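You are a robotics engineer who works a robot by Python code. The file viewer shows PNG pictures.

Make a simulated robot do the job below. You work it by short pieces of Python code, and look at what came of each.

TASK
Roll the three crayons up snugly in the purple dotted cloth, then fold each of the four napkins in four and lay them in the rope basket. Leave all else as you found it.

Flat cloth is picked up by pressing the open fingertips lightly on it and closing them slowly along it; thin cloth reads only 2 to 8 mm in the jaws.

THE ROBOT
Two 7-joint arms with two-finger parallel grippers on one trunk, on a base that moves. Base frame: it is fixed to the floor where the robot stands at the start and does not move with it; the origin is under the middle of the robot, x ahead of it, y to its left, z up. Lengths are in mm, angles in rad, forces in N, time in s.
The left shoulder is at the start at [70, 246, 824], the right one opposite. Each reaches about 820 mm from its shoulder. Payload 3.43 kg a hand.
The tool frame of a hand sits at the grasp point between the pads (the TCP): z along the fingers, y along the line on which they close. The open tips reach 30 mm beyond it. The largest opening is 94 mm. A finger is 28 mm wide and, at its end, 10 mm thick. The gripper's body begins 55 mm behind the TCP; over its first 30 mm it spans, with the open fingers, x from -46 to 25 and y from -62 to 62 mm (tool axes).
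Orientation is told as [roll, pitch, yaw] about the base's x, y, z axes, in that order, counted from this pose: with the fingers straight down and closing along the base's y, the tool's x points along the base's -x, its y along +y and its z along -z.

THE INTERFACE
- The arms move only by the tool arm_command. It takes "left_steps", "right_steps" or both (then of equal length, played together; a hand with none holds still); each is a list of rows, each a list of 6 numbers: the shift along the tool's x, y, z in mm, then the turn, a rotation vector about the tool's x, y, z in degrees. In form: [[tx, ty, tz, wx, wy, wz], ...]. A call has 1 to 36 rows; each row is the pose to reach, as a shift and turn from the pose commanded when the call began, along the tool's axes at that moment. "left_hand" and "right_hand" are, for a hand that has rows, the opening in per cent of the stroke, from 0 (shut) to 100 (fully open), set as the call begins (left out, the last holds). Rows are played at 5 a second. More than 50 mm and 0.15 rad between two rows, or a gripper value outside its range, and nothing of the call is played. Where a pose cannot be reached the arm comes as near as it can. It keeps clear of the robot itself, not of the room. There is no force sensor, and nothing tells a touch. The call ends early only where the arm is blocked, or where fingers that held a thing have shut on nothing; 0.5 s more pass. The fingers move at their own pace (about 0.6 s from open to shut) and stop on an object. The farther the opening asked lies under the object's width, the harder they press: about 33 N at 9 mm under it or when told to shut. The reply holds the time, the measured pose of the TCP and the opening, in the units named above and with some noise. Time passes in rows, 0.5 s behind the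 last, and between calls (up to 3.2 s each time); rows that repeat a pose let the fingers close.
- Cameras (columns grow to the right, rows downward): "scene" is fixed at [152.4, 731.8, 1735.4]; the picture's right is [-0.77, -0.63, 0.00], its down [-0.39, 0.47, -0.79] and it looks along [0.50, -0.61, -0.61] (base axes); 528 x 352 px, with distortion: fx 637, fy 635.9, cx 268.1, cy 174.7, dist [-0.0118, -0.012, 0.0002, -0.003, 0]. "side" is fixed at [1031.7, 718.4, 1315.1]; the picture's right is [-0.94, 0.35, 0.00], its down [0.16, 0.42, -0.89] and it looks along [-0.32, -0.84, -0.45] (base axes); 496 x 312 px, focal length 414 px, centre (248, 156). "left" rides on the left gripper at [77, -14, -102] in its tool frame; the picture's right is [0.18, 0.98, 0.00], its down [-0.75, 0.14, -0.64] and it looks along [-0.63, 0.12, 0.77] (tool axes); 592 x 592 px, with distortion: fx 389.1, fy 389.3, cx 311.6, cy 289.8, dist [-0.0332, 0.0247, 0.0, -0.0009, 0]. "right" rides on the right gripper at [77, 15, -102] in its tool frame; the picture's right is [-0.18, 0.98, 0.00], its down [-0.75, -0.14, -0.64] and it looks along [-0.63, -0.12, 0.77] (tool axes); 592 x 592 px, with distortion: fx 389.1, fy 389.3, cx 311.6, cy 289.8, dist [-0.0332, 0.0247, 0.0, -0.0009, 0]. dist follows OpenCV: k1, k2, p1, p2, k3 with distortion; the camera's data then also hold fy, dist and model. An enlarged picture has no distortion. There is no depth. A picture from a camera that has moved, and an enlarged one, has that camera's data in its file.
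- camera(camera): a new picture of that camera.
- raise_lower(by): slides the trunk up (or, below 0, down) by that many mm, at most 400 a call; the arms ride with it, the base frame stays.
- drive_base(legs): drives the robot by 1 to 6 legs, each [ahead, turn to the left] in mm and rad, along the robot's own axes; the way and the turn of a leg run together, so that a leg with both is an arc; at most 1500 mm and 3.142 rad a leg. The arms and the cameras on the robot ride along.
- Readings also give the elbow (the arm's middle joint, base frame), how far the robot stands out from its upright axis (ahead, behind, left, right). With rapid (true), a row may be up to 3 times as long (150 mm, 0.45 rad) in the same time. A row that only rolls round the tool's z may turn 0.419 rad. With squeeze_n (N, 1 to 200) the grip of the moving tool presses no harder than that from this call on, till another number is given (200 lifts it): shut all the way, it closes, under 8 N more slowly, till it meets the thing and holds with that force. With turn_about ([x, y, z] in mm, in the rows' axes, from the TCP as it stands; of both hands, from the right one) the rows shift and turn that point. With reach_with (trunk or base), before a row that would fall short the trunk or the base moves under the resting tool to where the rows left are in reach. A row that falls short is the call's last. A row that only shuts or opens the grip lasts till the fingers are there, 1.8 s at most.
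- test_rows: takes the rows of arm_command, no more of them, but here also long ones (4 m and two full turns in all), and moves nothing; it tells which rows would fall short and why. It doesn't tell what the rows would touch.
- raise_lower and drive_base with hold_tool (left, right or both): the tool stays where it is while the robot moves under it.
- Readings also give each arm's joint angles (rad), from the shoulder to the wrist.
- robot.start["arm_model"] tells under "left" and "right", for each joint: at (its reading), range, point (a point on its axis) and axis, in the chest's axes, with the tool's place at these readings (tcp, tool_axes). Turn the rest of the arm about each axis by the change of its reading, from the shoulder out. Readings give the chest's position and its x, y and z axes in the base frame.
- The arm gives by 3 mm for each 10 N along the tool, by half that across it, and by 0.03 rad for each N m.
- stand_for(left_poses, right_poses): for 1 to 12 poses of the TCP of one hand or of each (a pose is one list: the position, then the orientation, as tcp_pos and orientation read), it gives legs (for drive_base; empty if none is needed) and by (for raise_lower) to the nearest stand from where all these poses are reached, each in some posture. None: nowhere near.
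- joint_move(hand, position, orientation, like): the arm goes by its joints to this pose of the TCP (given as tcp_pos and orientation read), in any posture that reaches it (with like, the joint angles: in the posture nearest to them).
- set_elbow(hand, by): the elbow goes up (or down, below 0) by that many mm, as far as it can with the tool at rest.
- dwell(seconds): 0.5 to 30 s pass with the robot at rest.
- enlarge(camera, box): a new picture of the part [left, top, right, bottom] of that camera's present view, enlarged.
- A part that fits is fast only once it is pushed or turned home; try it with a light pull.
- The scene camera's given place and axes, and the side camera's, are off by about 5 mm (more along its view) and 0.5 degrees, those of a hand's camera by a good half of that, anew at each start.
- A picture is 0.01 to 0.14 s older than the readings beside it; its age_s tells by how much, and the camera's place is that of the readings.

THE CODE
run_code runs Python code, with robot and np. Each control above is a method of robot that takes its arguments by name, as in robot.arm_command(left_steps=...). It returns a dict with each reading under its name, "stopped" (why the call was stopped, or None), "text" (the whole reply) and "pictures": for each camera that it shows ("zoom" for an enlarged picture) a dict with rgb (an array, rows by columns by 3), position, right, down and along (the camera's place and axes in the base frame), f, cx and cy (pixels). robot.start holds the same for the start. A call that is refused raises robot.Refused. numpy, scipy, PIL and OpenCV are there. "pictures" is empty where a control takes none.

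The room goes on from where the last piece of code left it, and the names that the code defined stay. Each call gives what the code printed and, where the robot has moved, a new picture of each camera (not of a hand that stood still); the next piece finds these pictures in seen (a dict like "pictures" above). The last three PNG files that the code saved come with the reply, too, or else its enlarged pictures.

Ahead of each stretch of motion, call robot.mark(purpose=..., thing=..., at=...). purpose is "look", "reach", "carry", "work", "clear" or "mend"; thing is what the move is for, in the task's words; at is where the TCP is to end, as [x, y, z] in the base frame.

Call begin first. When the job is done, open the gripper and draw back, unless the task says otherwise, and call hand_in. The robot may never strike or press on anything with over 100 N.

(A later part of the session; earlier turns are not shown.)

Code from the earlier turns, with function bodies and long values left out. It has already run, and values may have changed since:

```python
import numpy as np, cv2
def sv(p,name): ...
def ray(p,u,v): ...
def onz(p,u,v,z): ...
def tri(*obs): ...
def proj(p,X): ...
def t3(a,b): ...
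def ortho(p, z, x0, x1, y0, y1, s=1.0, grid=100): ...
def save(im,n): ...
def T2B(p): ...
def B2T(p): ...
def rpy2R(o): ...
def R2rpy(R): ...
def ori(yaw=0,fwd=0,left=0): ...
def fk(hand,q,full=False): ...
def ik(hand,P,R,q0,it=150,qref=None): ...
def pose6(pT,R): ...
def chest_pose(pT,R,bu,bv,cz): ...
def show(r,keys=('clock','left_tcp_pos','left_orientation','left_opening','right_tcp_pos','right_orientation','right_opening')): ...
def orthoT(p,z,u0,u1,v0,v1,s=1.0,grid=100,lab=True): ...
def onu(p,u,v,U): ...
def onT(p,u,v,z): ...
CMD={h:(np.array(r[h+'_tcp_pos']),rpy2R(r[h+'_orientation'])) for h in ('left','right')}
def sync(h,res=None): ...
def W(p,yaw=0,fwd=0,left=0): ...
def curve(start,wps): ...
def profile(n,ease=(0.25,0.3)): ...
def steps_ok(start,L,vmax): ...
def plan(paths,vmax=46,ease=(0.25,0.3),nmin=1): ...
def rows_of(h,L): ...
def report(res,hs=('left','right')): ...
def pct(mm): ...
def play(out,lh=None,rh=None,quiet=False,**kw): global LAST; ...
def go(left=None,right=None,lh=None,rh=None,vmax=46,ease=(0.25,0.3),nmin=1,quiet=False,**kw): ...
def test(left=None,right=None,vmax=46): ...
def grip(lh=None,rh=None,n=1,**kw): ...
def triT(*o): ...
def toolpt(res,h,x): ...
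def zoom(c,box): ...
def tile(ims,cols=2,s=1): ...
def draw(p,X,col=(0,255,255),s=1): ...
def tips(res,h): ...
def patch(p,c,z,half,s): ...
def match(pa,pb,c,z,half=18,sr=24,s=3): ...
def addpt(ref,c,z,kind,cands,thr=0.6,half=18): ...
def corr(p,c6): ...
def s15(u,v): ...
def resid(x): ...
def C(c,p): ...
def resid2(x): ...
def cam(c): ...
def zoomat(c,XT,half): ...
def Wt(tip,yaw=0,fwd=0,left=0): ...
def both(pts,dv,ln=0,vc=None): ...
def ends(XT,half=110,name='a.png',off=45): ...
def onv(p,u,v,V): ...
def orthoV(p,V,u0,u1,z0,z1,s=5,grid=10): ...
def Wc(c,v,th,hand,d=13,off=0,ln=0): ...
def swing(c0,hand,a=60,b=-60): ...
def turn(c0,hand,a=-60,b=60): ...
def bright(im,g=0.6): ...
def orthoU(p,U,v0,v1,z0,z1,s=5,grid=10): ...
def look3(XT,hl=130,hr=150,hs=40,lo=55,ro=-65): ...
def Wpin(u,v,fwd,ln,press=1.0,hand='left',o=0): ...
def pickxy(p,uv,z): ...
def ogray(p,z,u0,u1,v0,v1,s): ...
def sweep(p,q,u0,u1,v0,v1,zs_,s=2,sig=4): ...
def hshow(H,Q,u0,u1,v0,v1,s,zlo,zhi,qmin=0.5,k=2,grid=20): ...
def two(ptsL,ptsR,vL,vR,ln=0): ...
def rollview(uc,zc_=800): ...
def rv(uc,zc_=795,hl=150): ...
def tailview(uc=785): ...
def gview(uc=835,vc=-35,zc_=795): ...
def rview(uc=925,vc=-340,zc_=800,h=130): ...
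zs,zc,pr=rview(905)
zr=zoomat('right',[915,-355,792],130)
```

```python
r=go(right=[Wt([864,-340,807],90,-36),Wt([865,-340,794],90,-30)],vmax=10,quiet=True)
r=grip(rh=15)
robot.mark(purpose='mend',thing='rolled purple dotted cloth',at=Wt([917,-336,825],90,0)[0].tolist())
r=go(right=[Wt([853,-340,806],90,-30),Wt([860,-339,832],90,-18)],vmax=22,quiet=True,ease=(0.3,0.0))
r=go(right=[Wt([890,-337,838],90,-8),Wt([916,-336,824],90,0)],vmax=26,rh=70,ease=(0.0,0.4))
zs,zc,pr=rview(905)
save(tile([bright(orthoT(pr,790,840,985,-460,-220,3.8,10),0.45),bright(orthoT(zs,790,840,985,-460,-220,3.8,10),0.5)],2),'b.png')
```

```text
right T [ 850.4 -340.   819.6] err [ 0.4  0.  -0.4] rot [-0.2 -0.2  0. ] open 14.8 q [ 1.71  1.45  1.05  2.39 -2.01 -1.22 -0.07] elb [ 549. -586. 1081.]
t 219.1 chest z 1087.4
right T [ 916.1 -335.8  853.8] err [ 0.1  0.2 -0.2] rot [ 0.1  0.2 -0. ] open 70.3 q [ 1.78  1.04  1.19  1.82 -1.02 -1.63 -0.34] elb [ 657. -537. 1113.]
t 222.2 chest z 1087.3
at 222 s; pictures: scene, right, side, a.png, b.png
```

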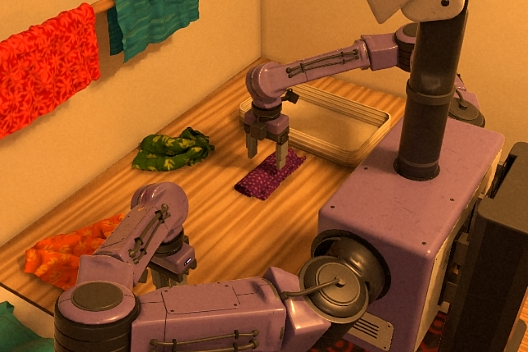

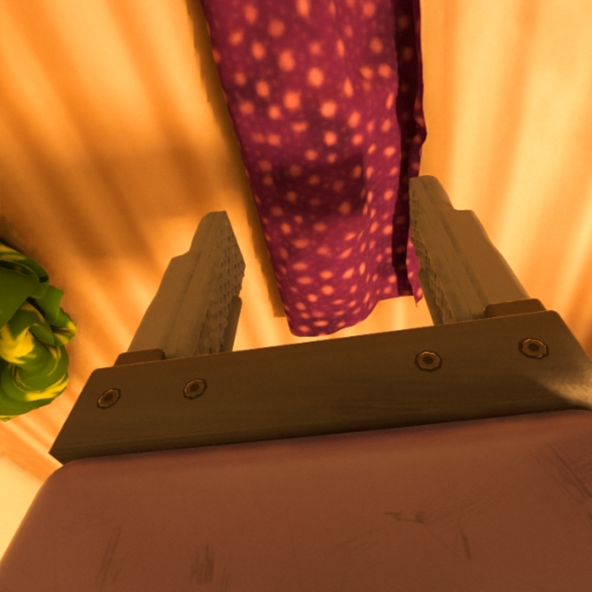

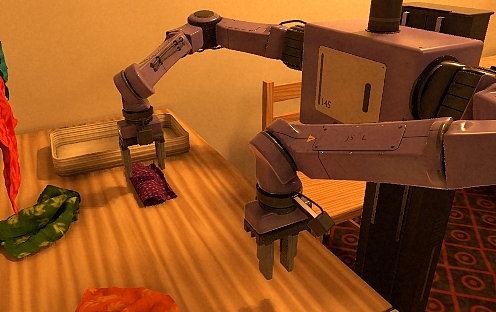

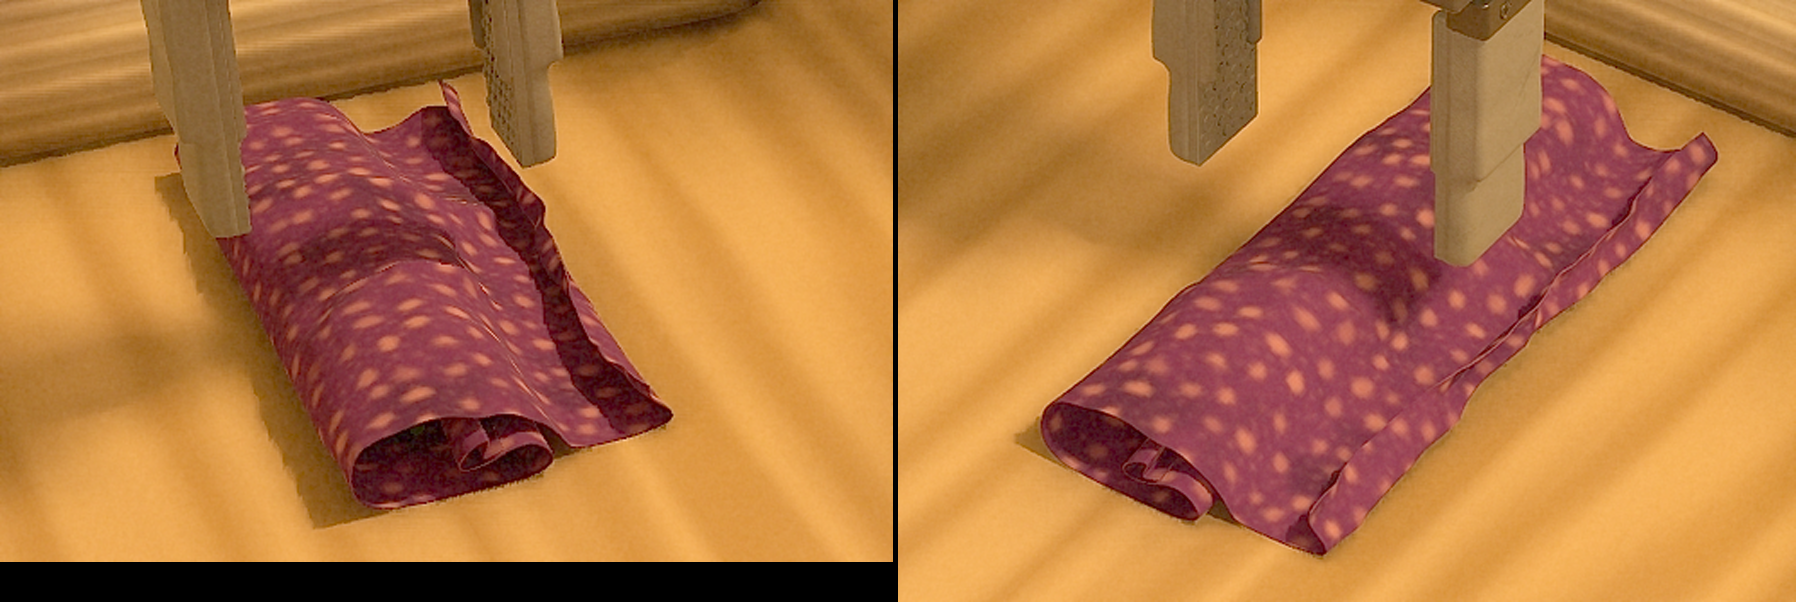

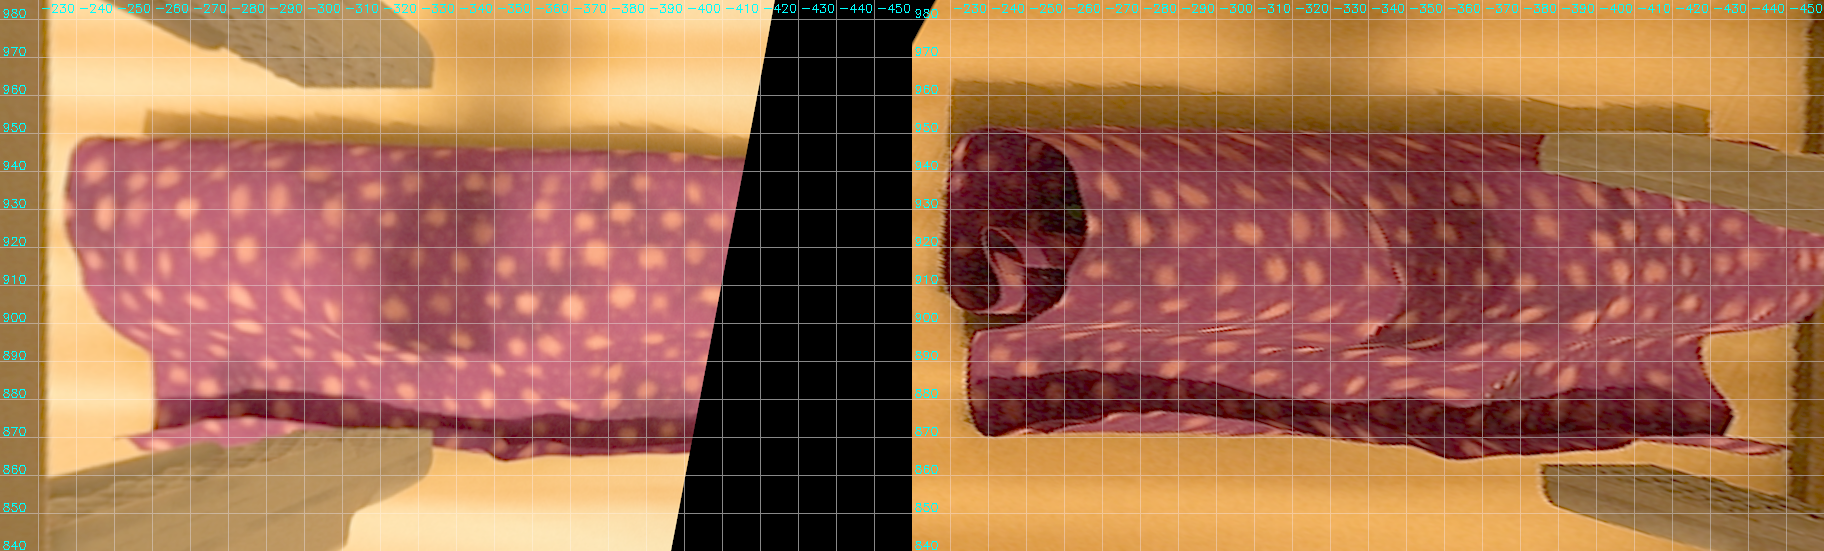

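```python
r=go(right=[Wt([920,-338,800],90,0),Wt([921,-338,782.3],90,0)],vmax=16,rh=63,quiet=True)
r=grip(rh=8,squeeze_n=3); print(r['right_opening'])
zs,zc,pr=rview(915)
```

```text
right T [ 921.1 -337.6  812.9] err [0.1 0.4 0.6] rot [ 0.   0.2 -0. ] open 30.4 q [ 1.71  1.    1.16  1.77 -1.11 -1.51 -0.39] elb [ 666. -531. 1101.]
t 226.6 chest z 1087.3
30.4
at 227 s; pictures: scene, right, side, a.png, b.png
```

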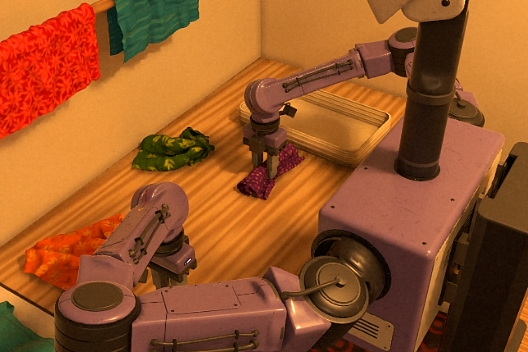

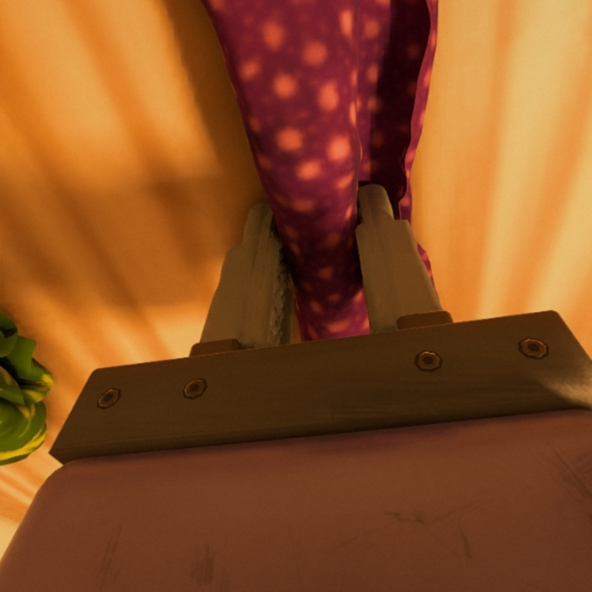

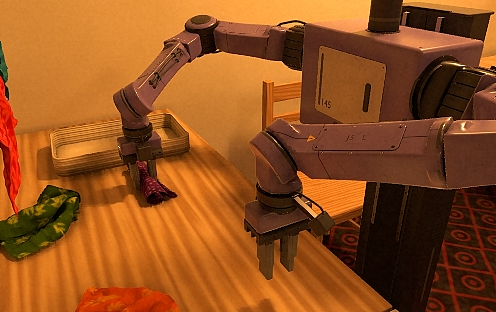

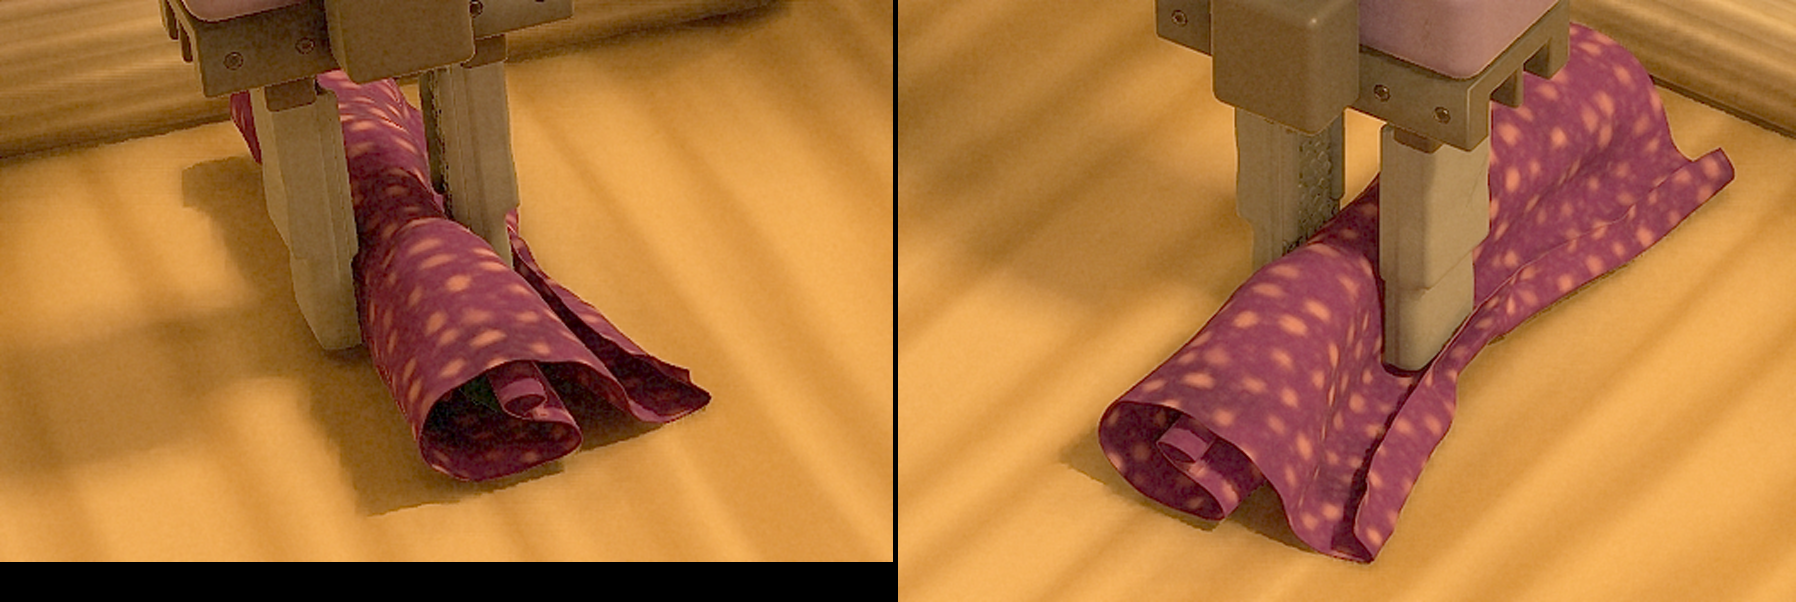

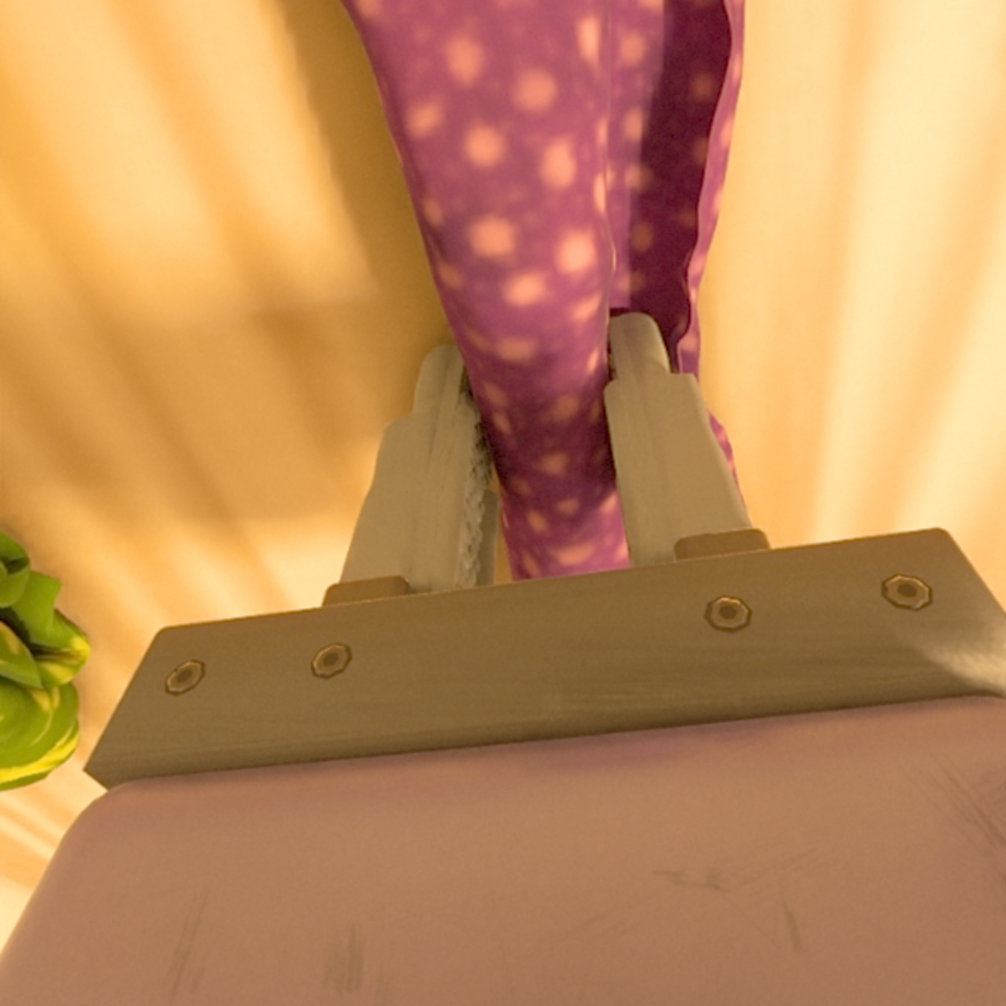

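```python
robot.mark(purpose='mend',thing='rolled purple dotted cloth',at=Wt([935,-338,818],90,-32)[0].tolist())
r=go(right=[Wt([923,-338,797],90,-5),Wt([935,-338,818],90,-32)],vmax=16); print(r['right_opening'])
zs,zc,pr=rview(925,-340,815)
save(tile([orthoV(zs,-250,870,970,775,855,7),orthoV(zc,-250,870,970,775,855,7)],2),'c.png')
```

```text
clock: 229.0
left_tcp_pos: [800.9, 236.8, 864.9]
left_orientation: [-0.002, -0.003, -1.44]
left_opening: 29.6
left_joint angles: [1.958, 0.96, 1.061, 2.18, -1.042, -1.536, 0.033]
left_elbow: [608.0, 498.0, 1144.0]
right_tcp_pos: [955.4, -214.1, 843.2]
right_orientation: [-0.477, 0.0, 1.7]
right_opening: 8.4
right_joint angles: [1.723, 1.262, 1.176, 2.14, -1.74, -1.244, -0.188]
right_elbow: [672.0, -485.0, 1093.0]
right joints allow a turn about the tool's z of: [3.142, -2.793]
trunk travel left (down, up): [-667.0, 173.0]
robot x, y, heading: [422.2, 0.9, 0.133]
stands out: [530.0, 270.0, 540.0, 590.0]
chest position: [422.1, 0.6, 1086.6]
chest axes: [[0.9916, 0.1297, 0.0002], [-0.1297, 0.9916, 0.0002], [-0.0001, -0.0002, 1.0]]
stopped in row 11 (right hand): the held thing left the tool; the commanded pose is now the measured one
Traceback (most recent call last):
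  File "code121", line 2, in <module>
    r=go(right=[Wt([923,-338,797],90,-5),Wt([935,-338,818],90,-32)],vmax=16); print(r['right_opening'])
  File "code11", line 65, in go
    return play(plan(paths,vmax,ease,nmin),lh,rh,quiet,**kw)
  File "code11", line 60, in play
    raise RuntimeError('stopped: '+str(res['stopped']))
RuntimeError: stopped: stopped in row 11 (right hand): the held thing left the tool; the commanded pose is now the measured one
at 229 s; pictures: scene, right, side
```

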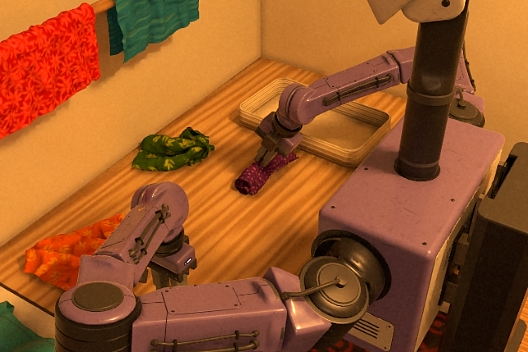

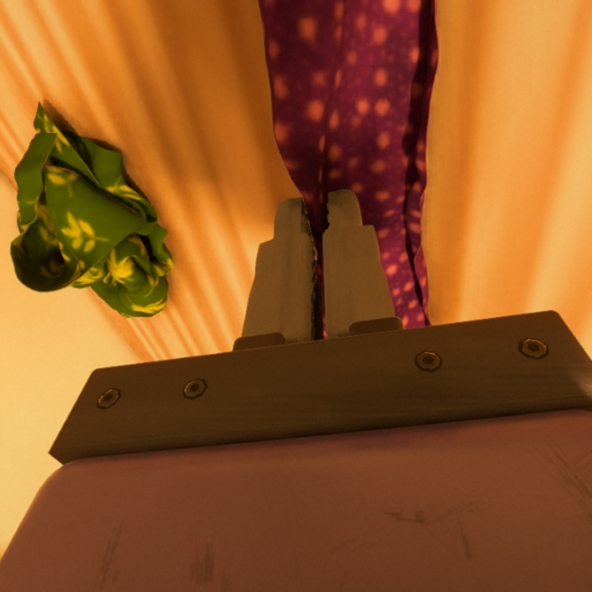

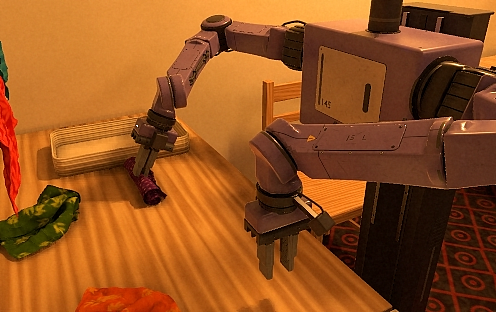

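```python
print(B2T(CMD['right'][0]+30*CMD['right'][1][:,2]))
zs,zc,pr=rview(920,-340,795)
z2=zoomat('side',[920,-250,795],22)
save(tile([orthoV(z2,-249,870,970,770,830,9),bright(orthoT(zs,790,860,985,-470,-220,3.6,10),0.5)],2),'c.png')
```

```text
[ 932.68286253 -338.02287002  816.548712  ]
at 229 s; pictures: a.png, b.png, c.png
```

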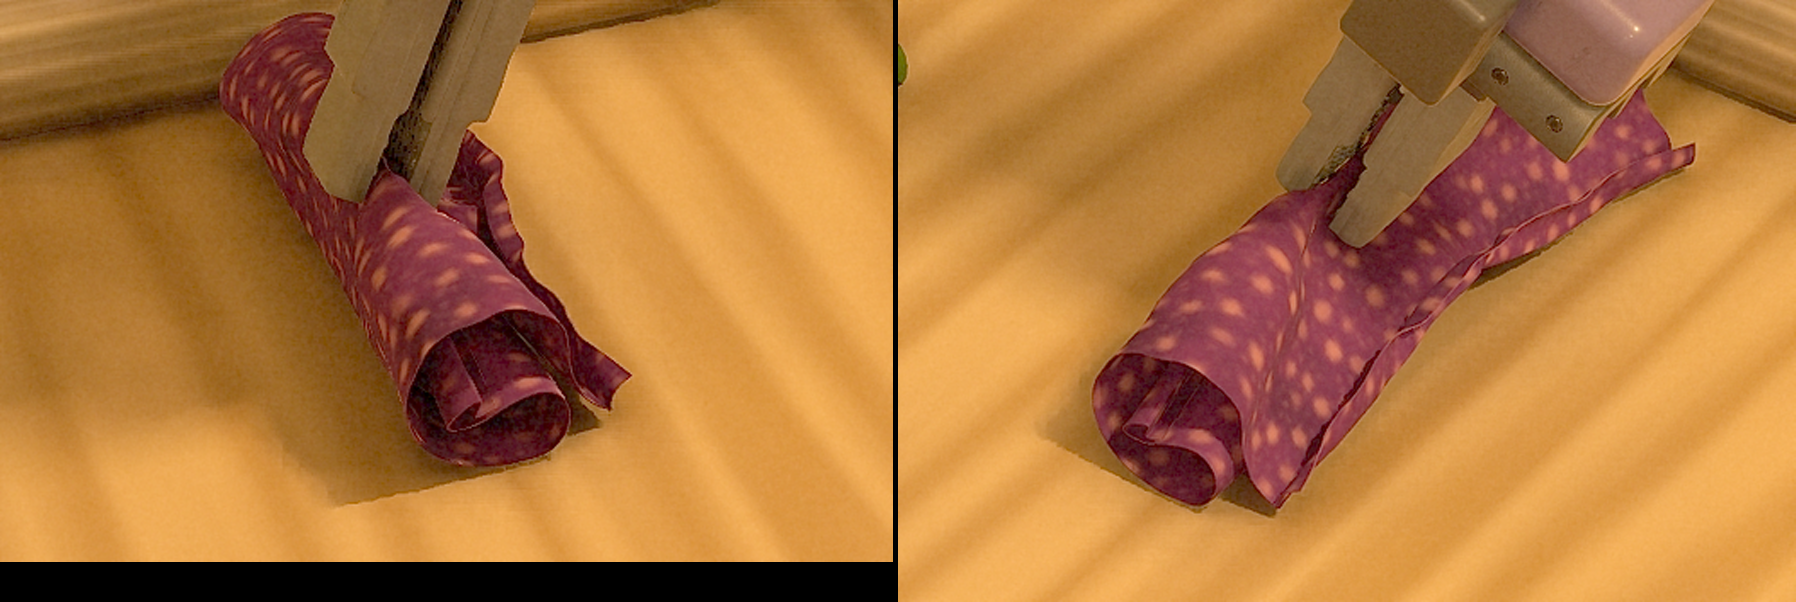

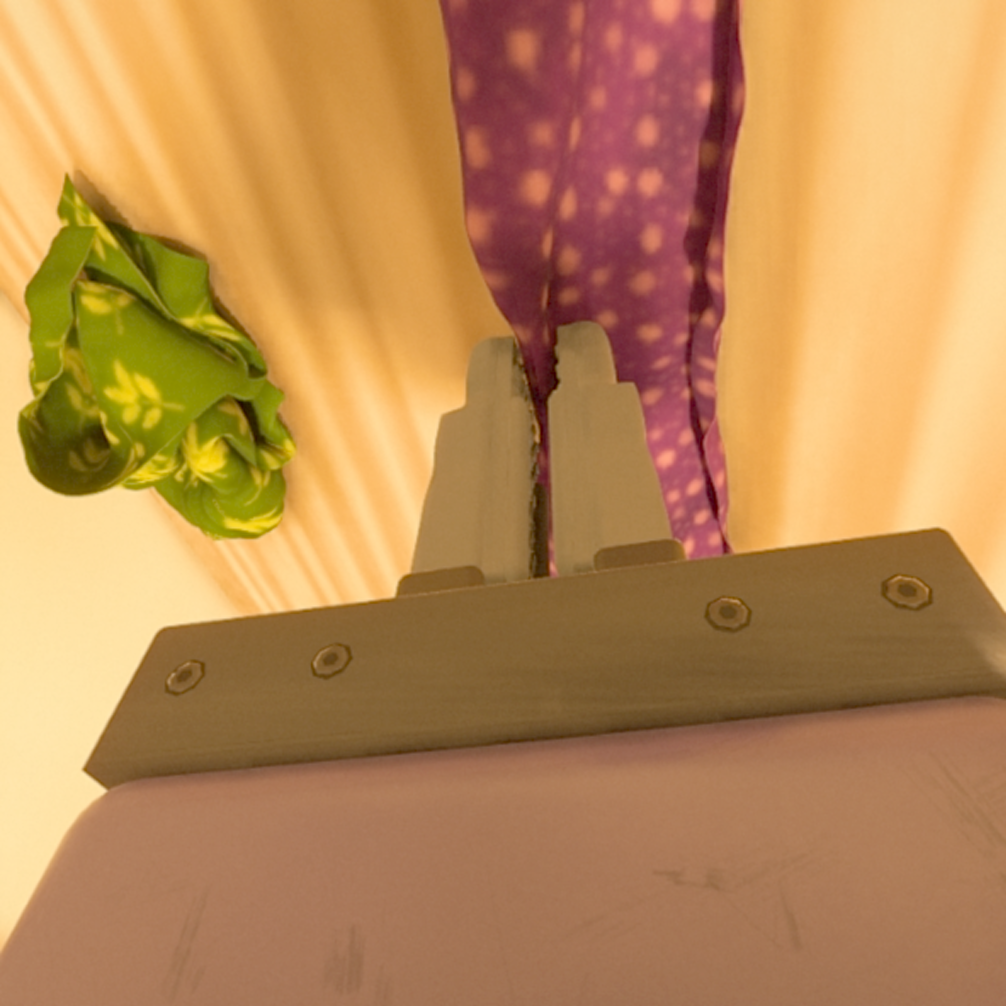

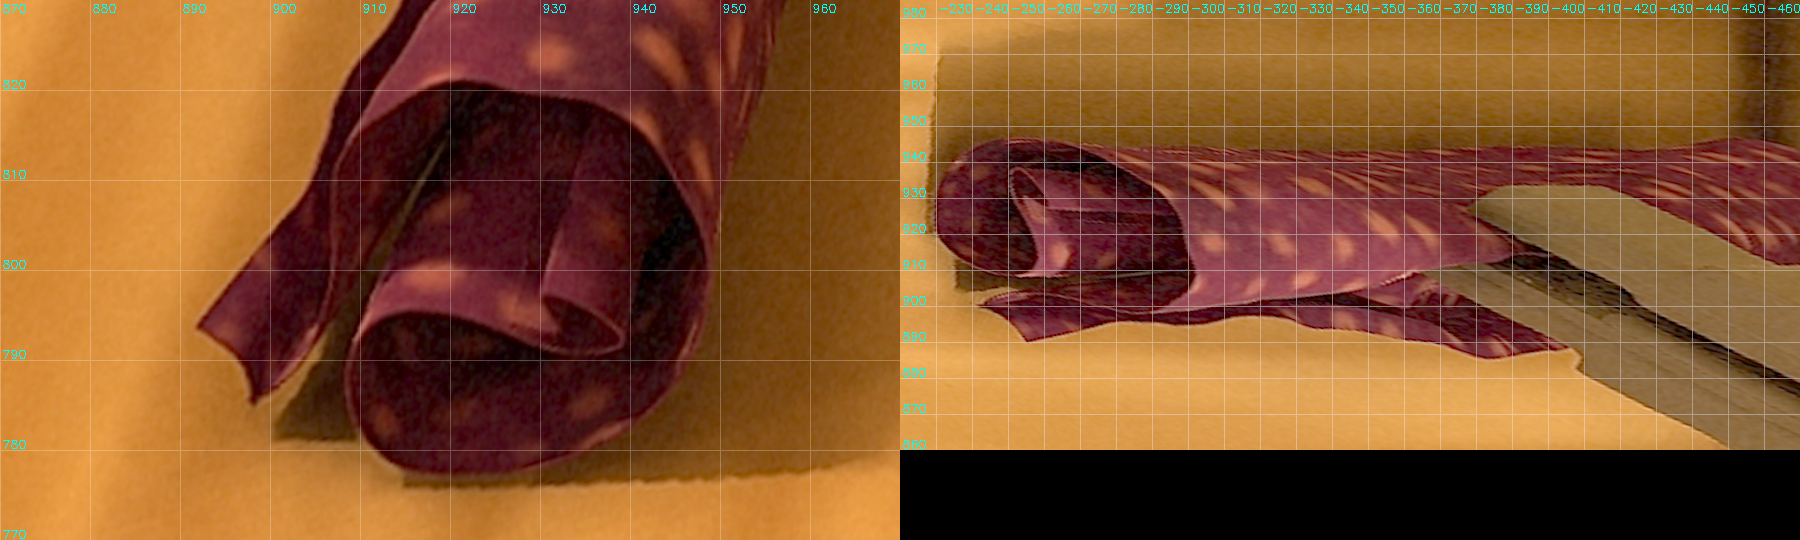

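```python
def avgzoom(c,X,half,n=6):
    acc=None
    for i in range(n):
        p=zoomat(c,X,half); acc=p['rgb'].astype(np.float32) if acc is None else acc+p['rgb']
    p=dict(p); p['rgbf']=acc/n; p['rgb']=np.clip(acc/n+0.5,0,255).astype(np.uint8); return p
def gam(p,g=0.4,s=2.0):
    f=p['rgbf']/255.; f=f/np.array([1,0.62,0.3]); f=np.clip(f,0,1)**g
    return cv2.resize((255*f).astype(np.uint8),None,fx=s,fy=s,interpolation=cv2.INTER_CUBIC)
za=avgzoom('side',[925,-255,800],14); zb=avgzoom('scene',[925,-255,800],14)
save(tile([gam(za,0.45,1.9),gam(zb,0.45,1.75)],2),'a.png')
print(za['rgb'].shape,za['f'])
```

```text
(312, 496, 3) 4610.5
at 229 s; pictures: a.png
```

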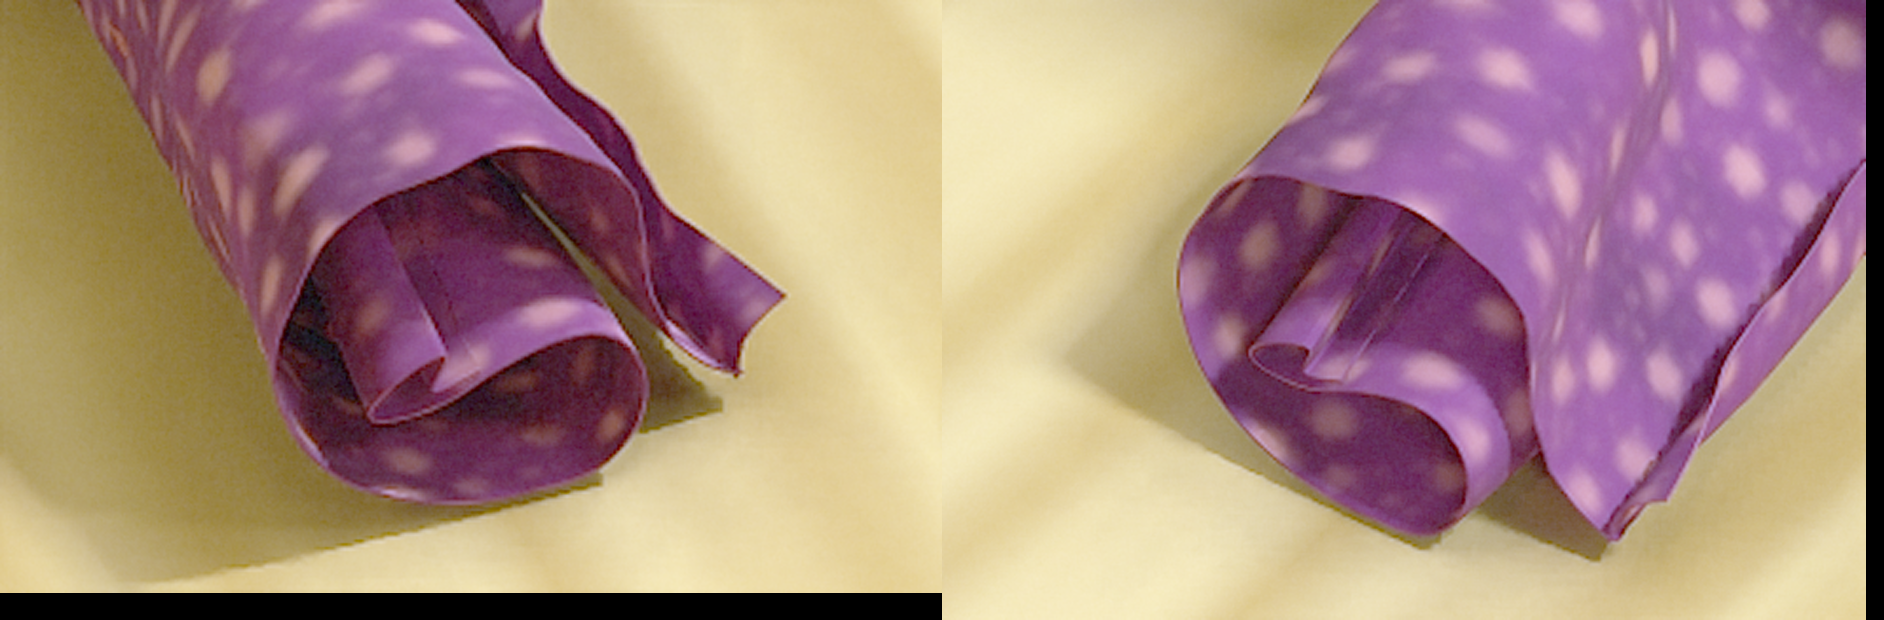

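```python
robot.mark(purpose='clear',thing='rolled purple dotted cloth',at=Wt([905,-338,850],90,-25)[0].tolist())
r=grip(rh=26,squeeze_n=15)
r=go(right=[Wt([908,-338,850],90,-25)],vmax=25)
zs,zc,pr=rview(920,-340,795)
za=avgzoom('side',[925,-255,800],14,4); zb=avgzoom('scene',[925,-255,800],14,4)
save(tile([gam(za,0.5,1.9),gam(zb,0.5,1.75)],2),'c.png')
```

```text
right T [ 919.2 -338.   842.9] err [ 0.3 -0.  -0.3] rot [0. 0. 0.] open 26.2 q [ 1.72  1.26  1.18  2.14 -1.74 -1.24 -0.19] elb [ 602. -569. 1093.]
t 229.4 chest z 1086.6
right T [ 895.5 -337.8  876.7] err [ 0.2  0.2 -0.5] rot [-0.  -0.1 -0.2] open 26.2 q [ 1.81  1.33  1.2   2.23 -1.59 -1.38 -0.18] elb [ 583. -576. 1099.]
t 230.5 chest z 1086.6
at 230 s; pictures: scene, right, side, a.png, b.png, c.png
```

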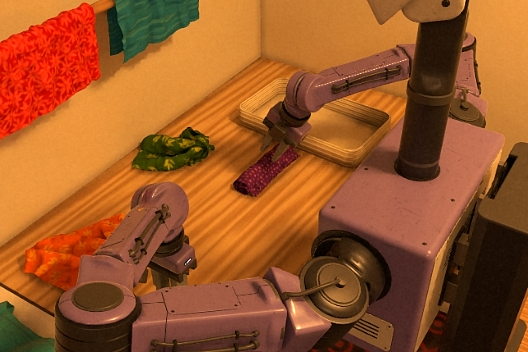

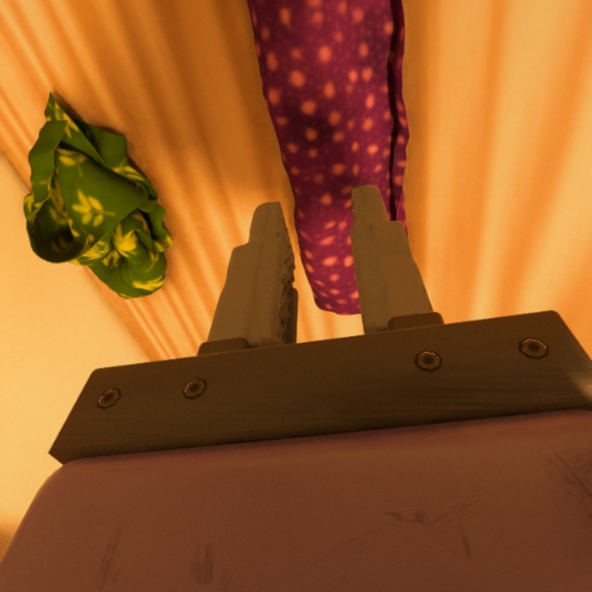

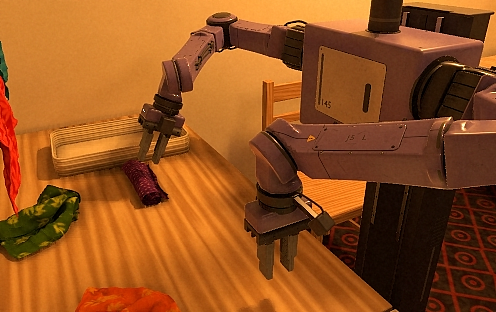

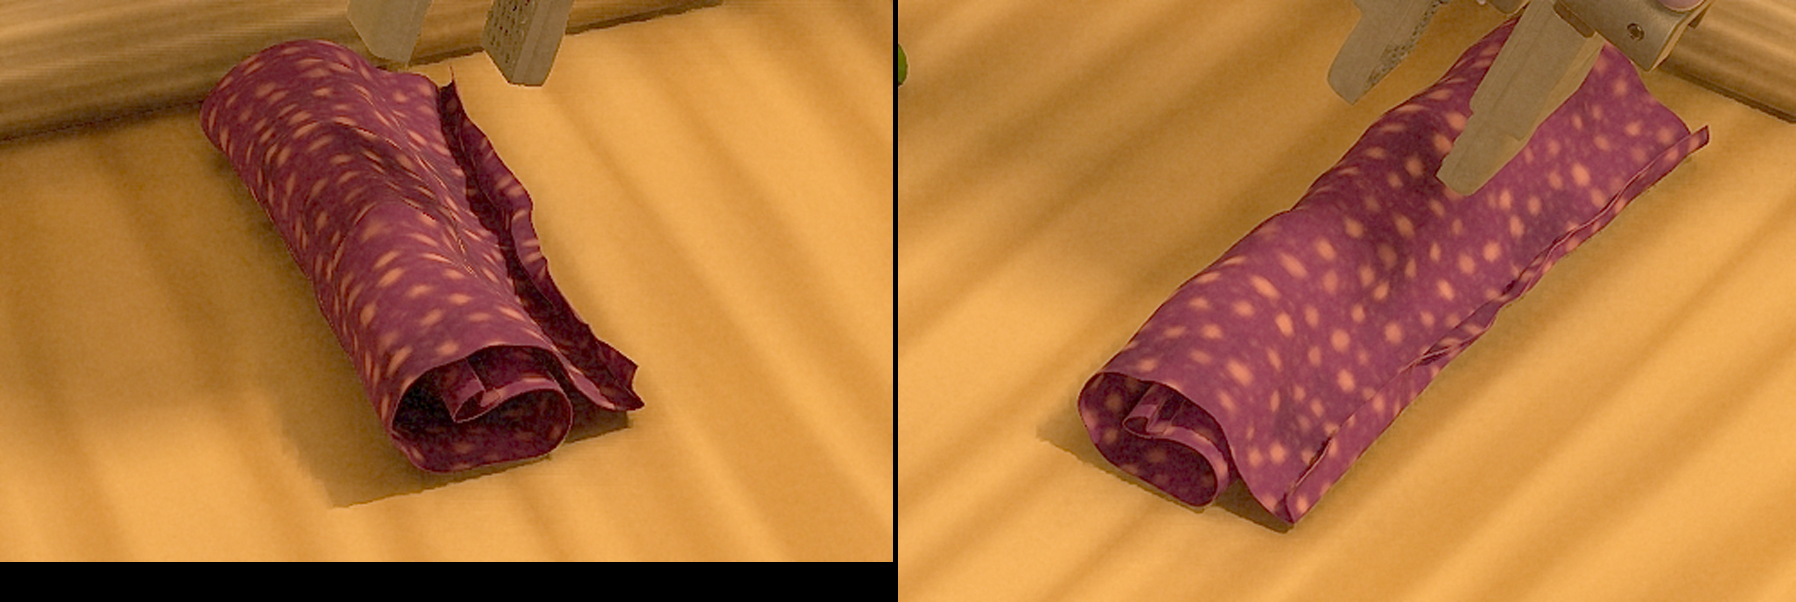

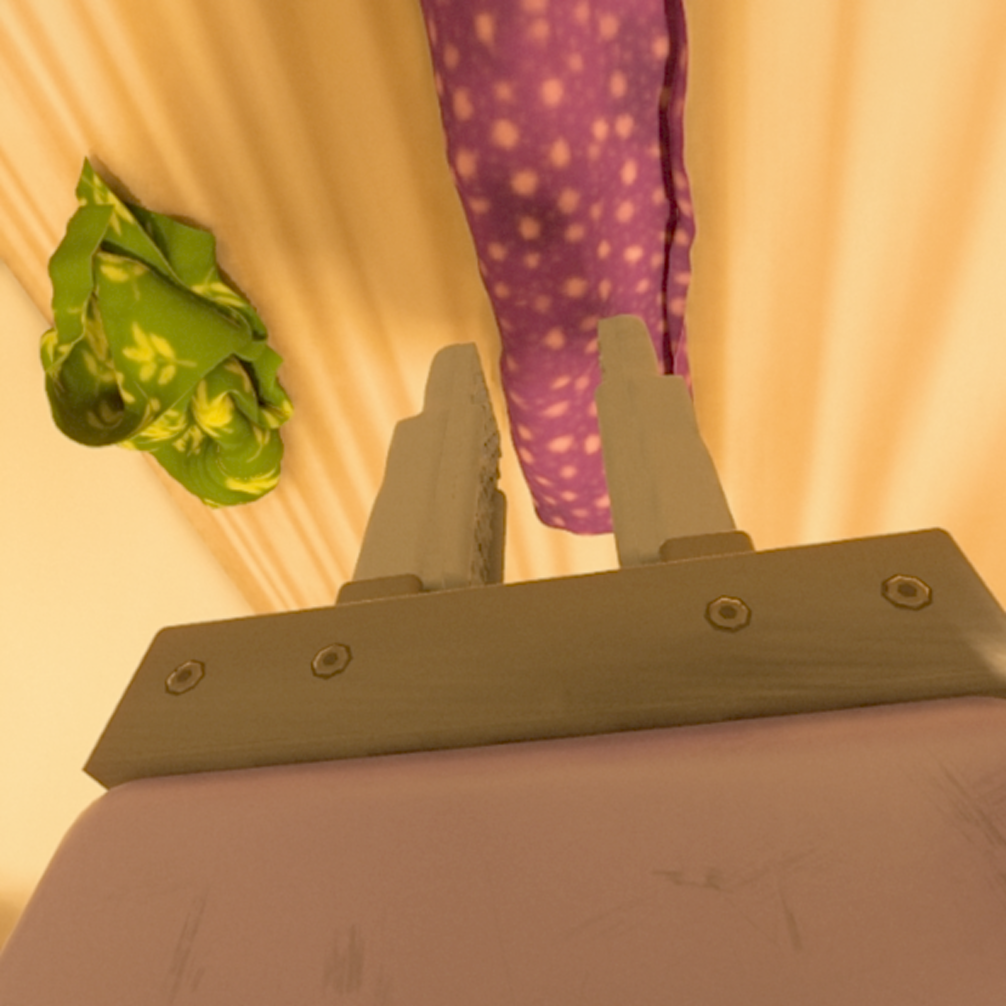

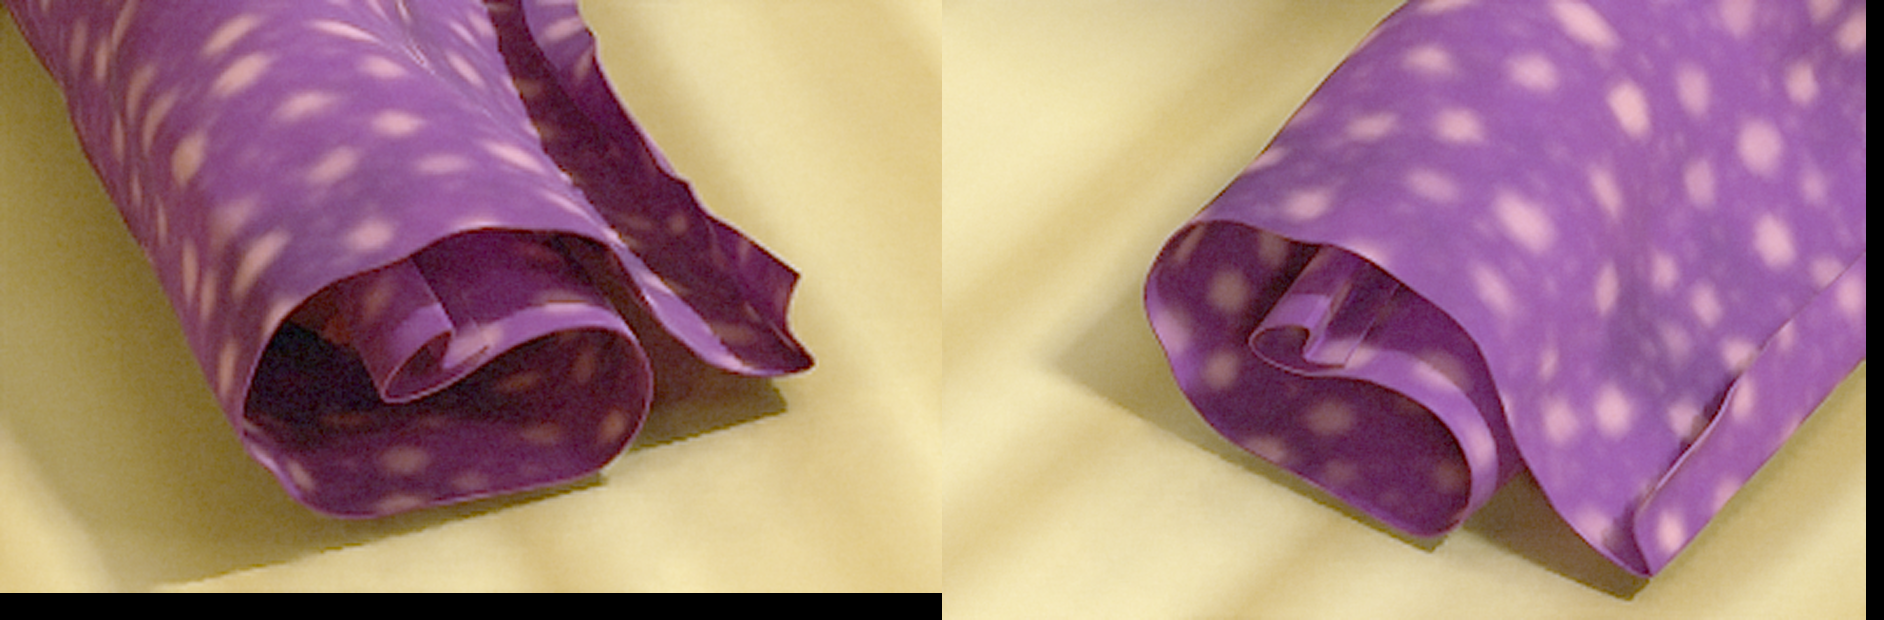

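```python
for (a,b) in [((385,398),(1252-942,345)),((812,370),(1650-942,575)),((797,275),(1635-942,515)),((447,330),(1305-942,328))]:
    print(triT((za,a[0]/1.9,a[1]/1.9),(zb,b[0]/1.75,b[1]/1.75)))
save(tile([orthoV(za,-243,880,965,775,825,10),orthoV(zb,-243,880,965,775,825,10)],2),'a.png')
zs=zoomat('side',[925,-345,795],36); zc=zoomat('scene',[925,-345,795],42)
save(tile([bright(orthoT(zs,790,860,985,-490,-220,3.4,10),0.5),bright(orthoT(zc,790,860,985,-490,-220,3.4,10),0.5),bright(orthoT(pr,790,860,985,-490,-220,3.4,10),0.5)],2),'b.png')
```

```text
(array([ 937.9, -244.9,  796.3]), [0.1, 0.1])
(array([ 889.5, -249. ,  783.2]), [0.0, 0.0])
(array([ 889.8, -247. ,  795.1]), [1.8, 1.8])
(array([ 930.4, -244.3,  802.8]), [0.4, 0.4])
at 230 s; pictures: a.png, b.png
```

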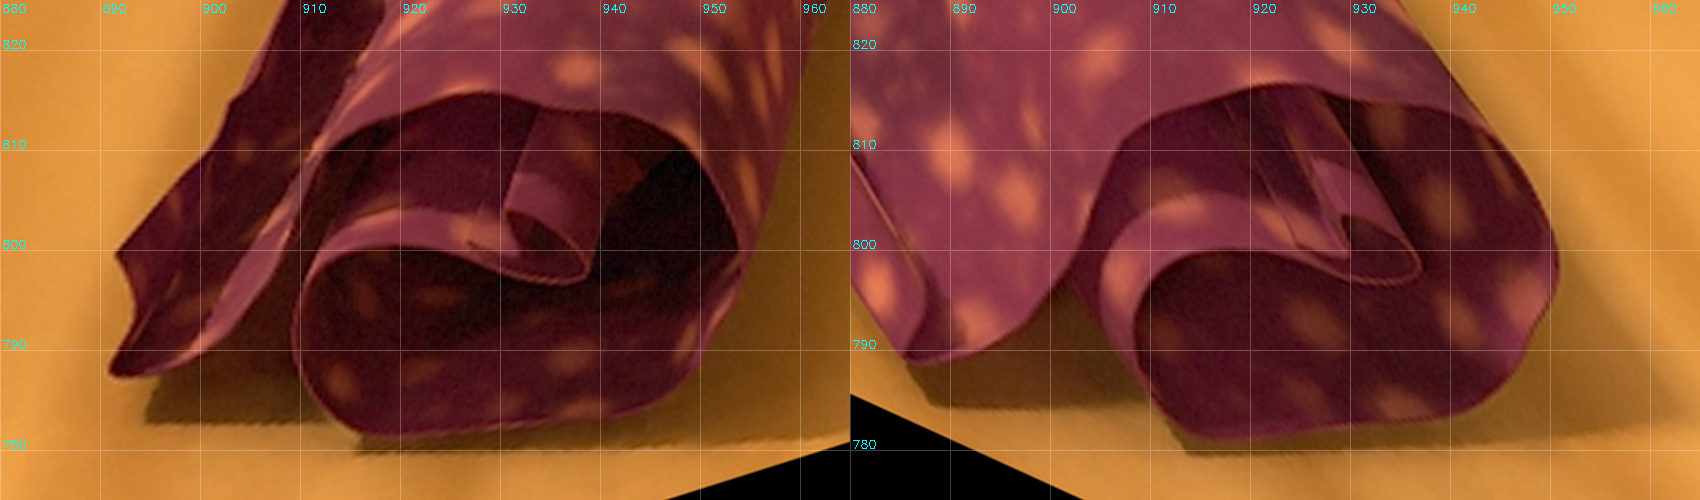

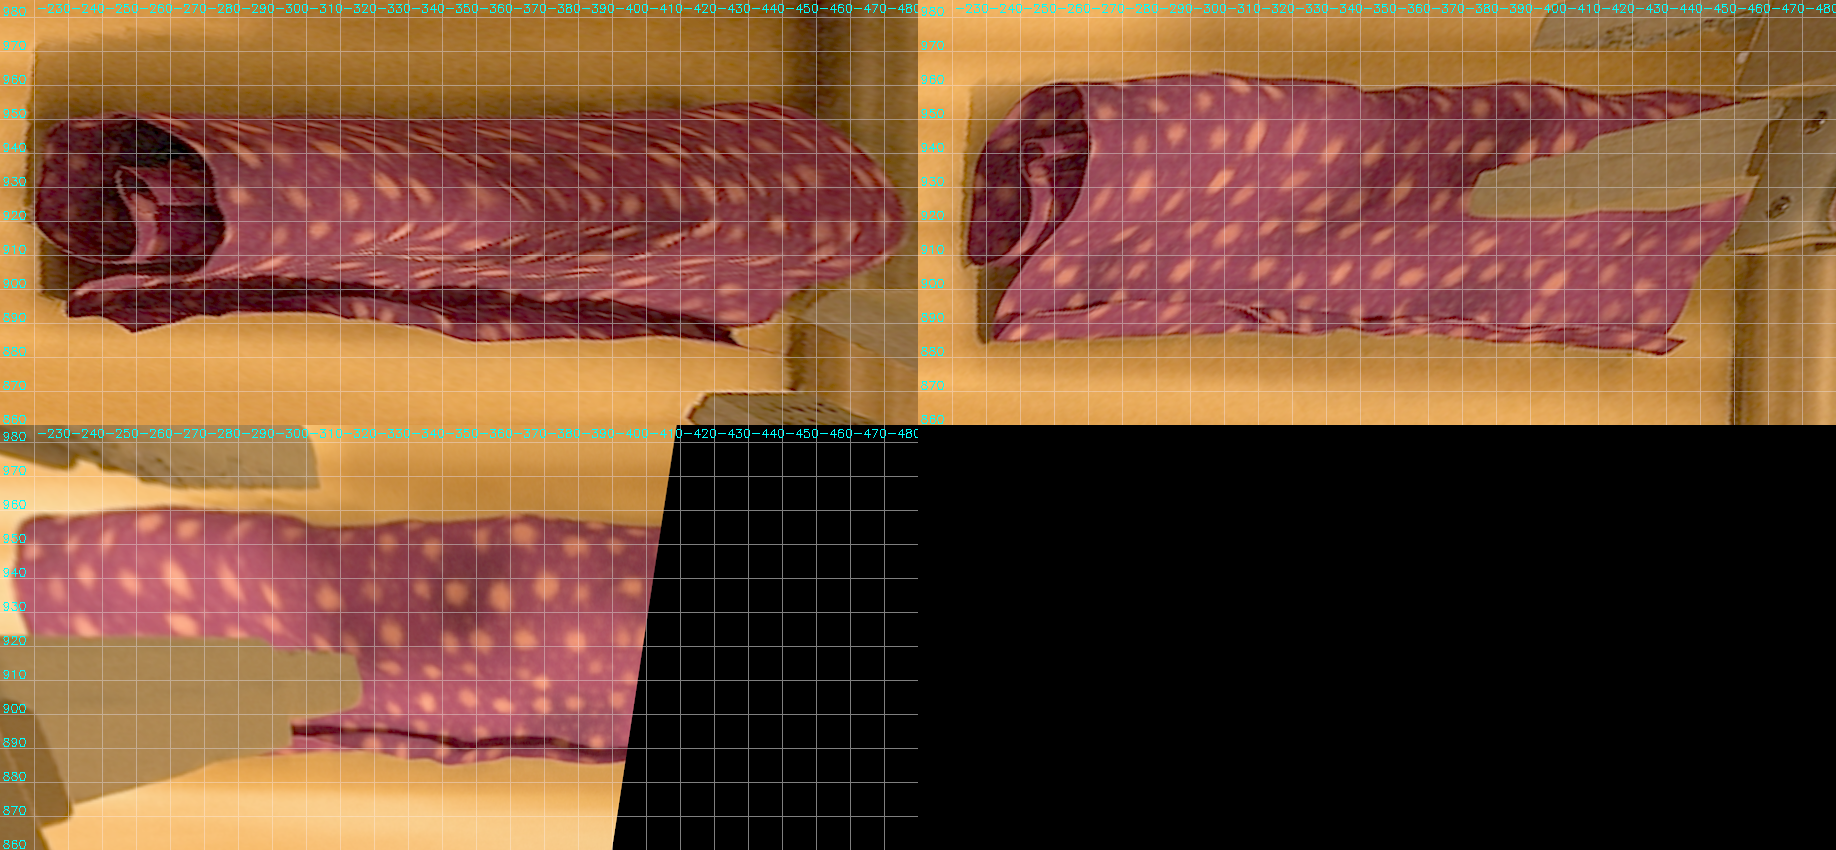

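```python
robot.mark(purpose='mend',thing='outer hem of the purple dotted cloth',at=Wt([890,-345,787],90,-20)[0].tolist())
r=go(right=[Wt([882,-344,818],90,-20),Wt([890,-345,787],90,-20)],vmax=18,rh=16,quiet=True)
zs=zoomat('side',[895,-335,795],22); zr=zoomat('right',[890,-350,790],110)
save(tile([cv2.resize(bright(zs['rgb']),None,fx=1.25,fy=1.25),bright(zr['rgb'])],2,1.45),'a.png')
```

```text
at 232 s; pictures: scene, right, side, a.png
```

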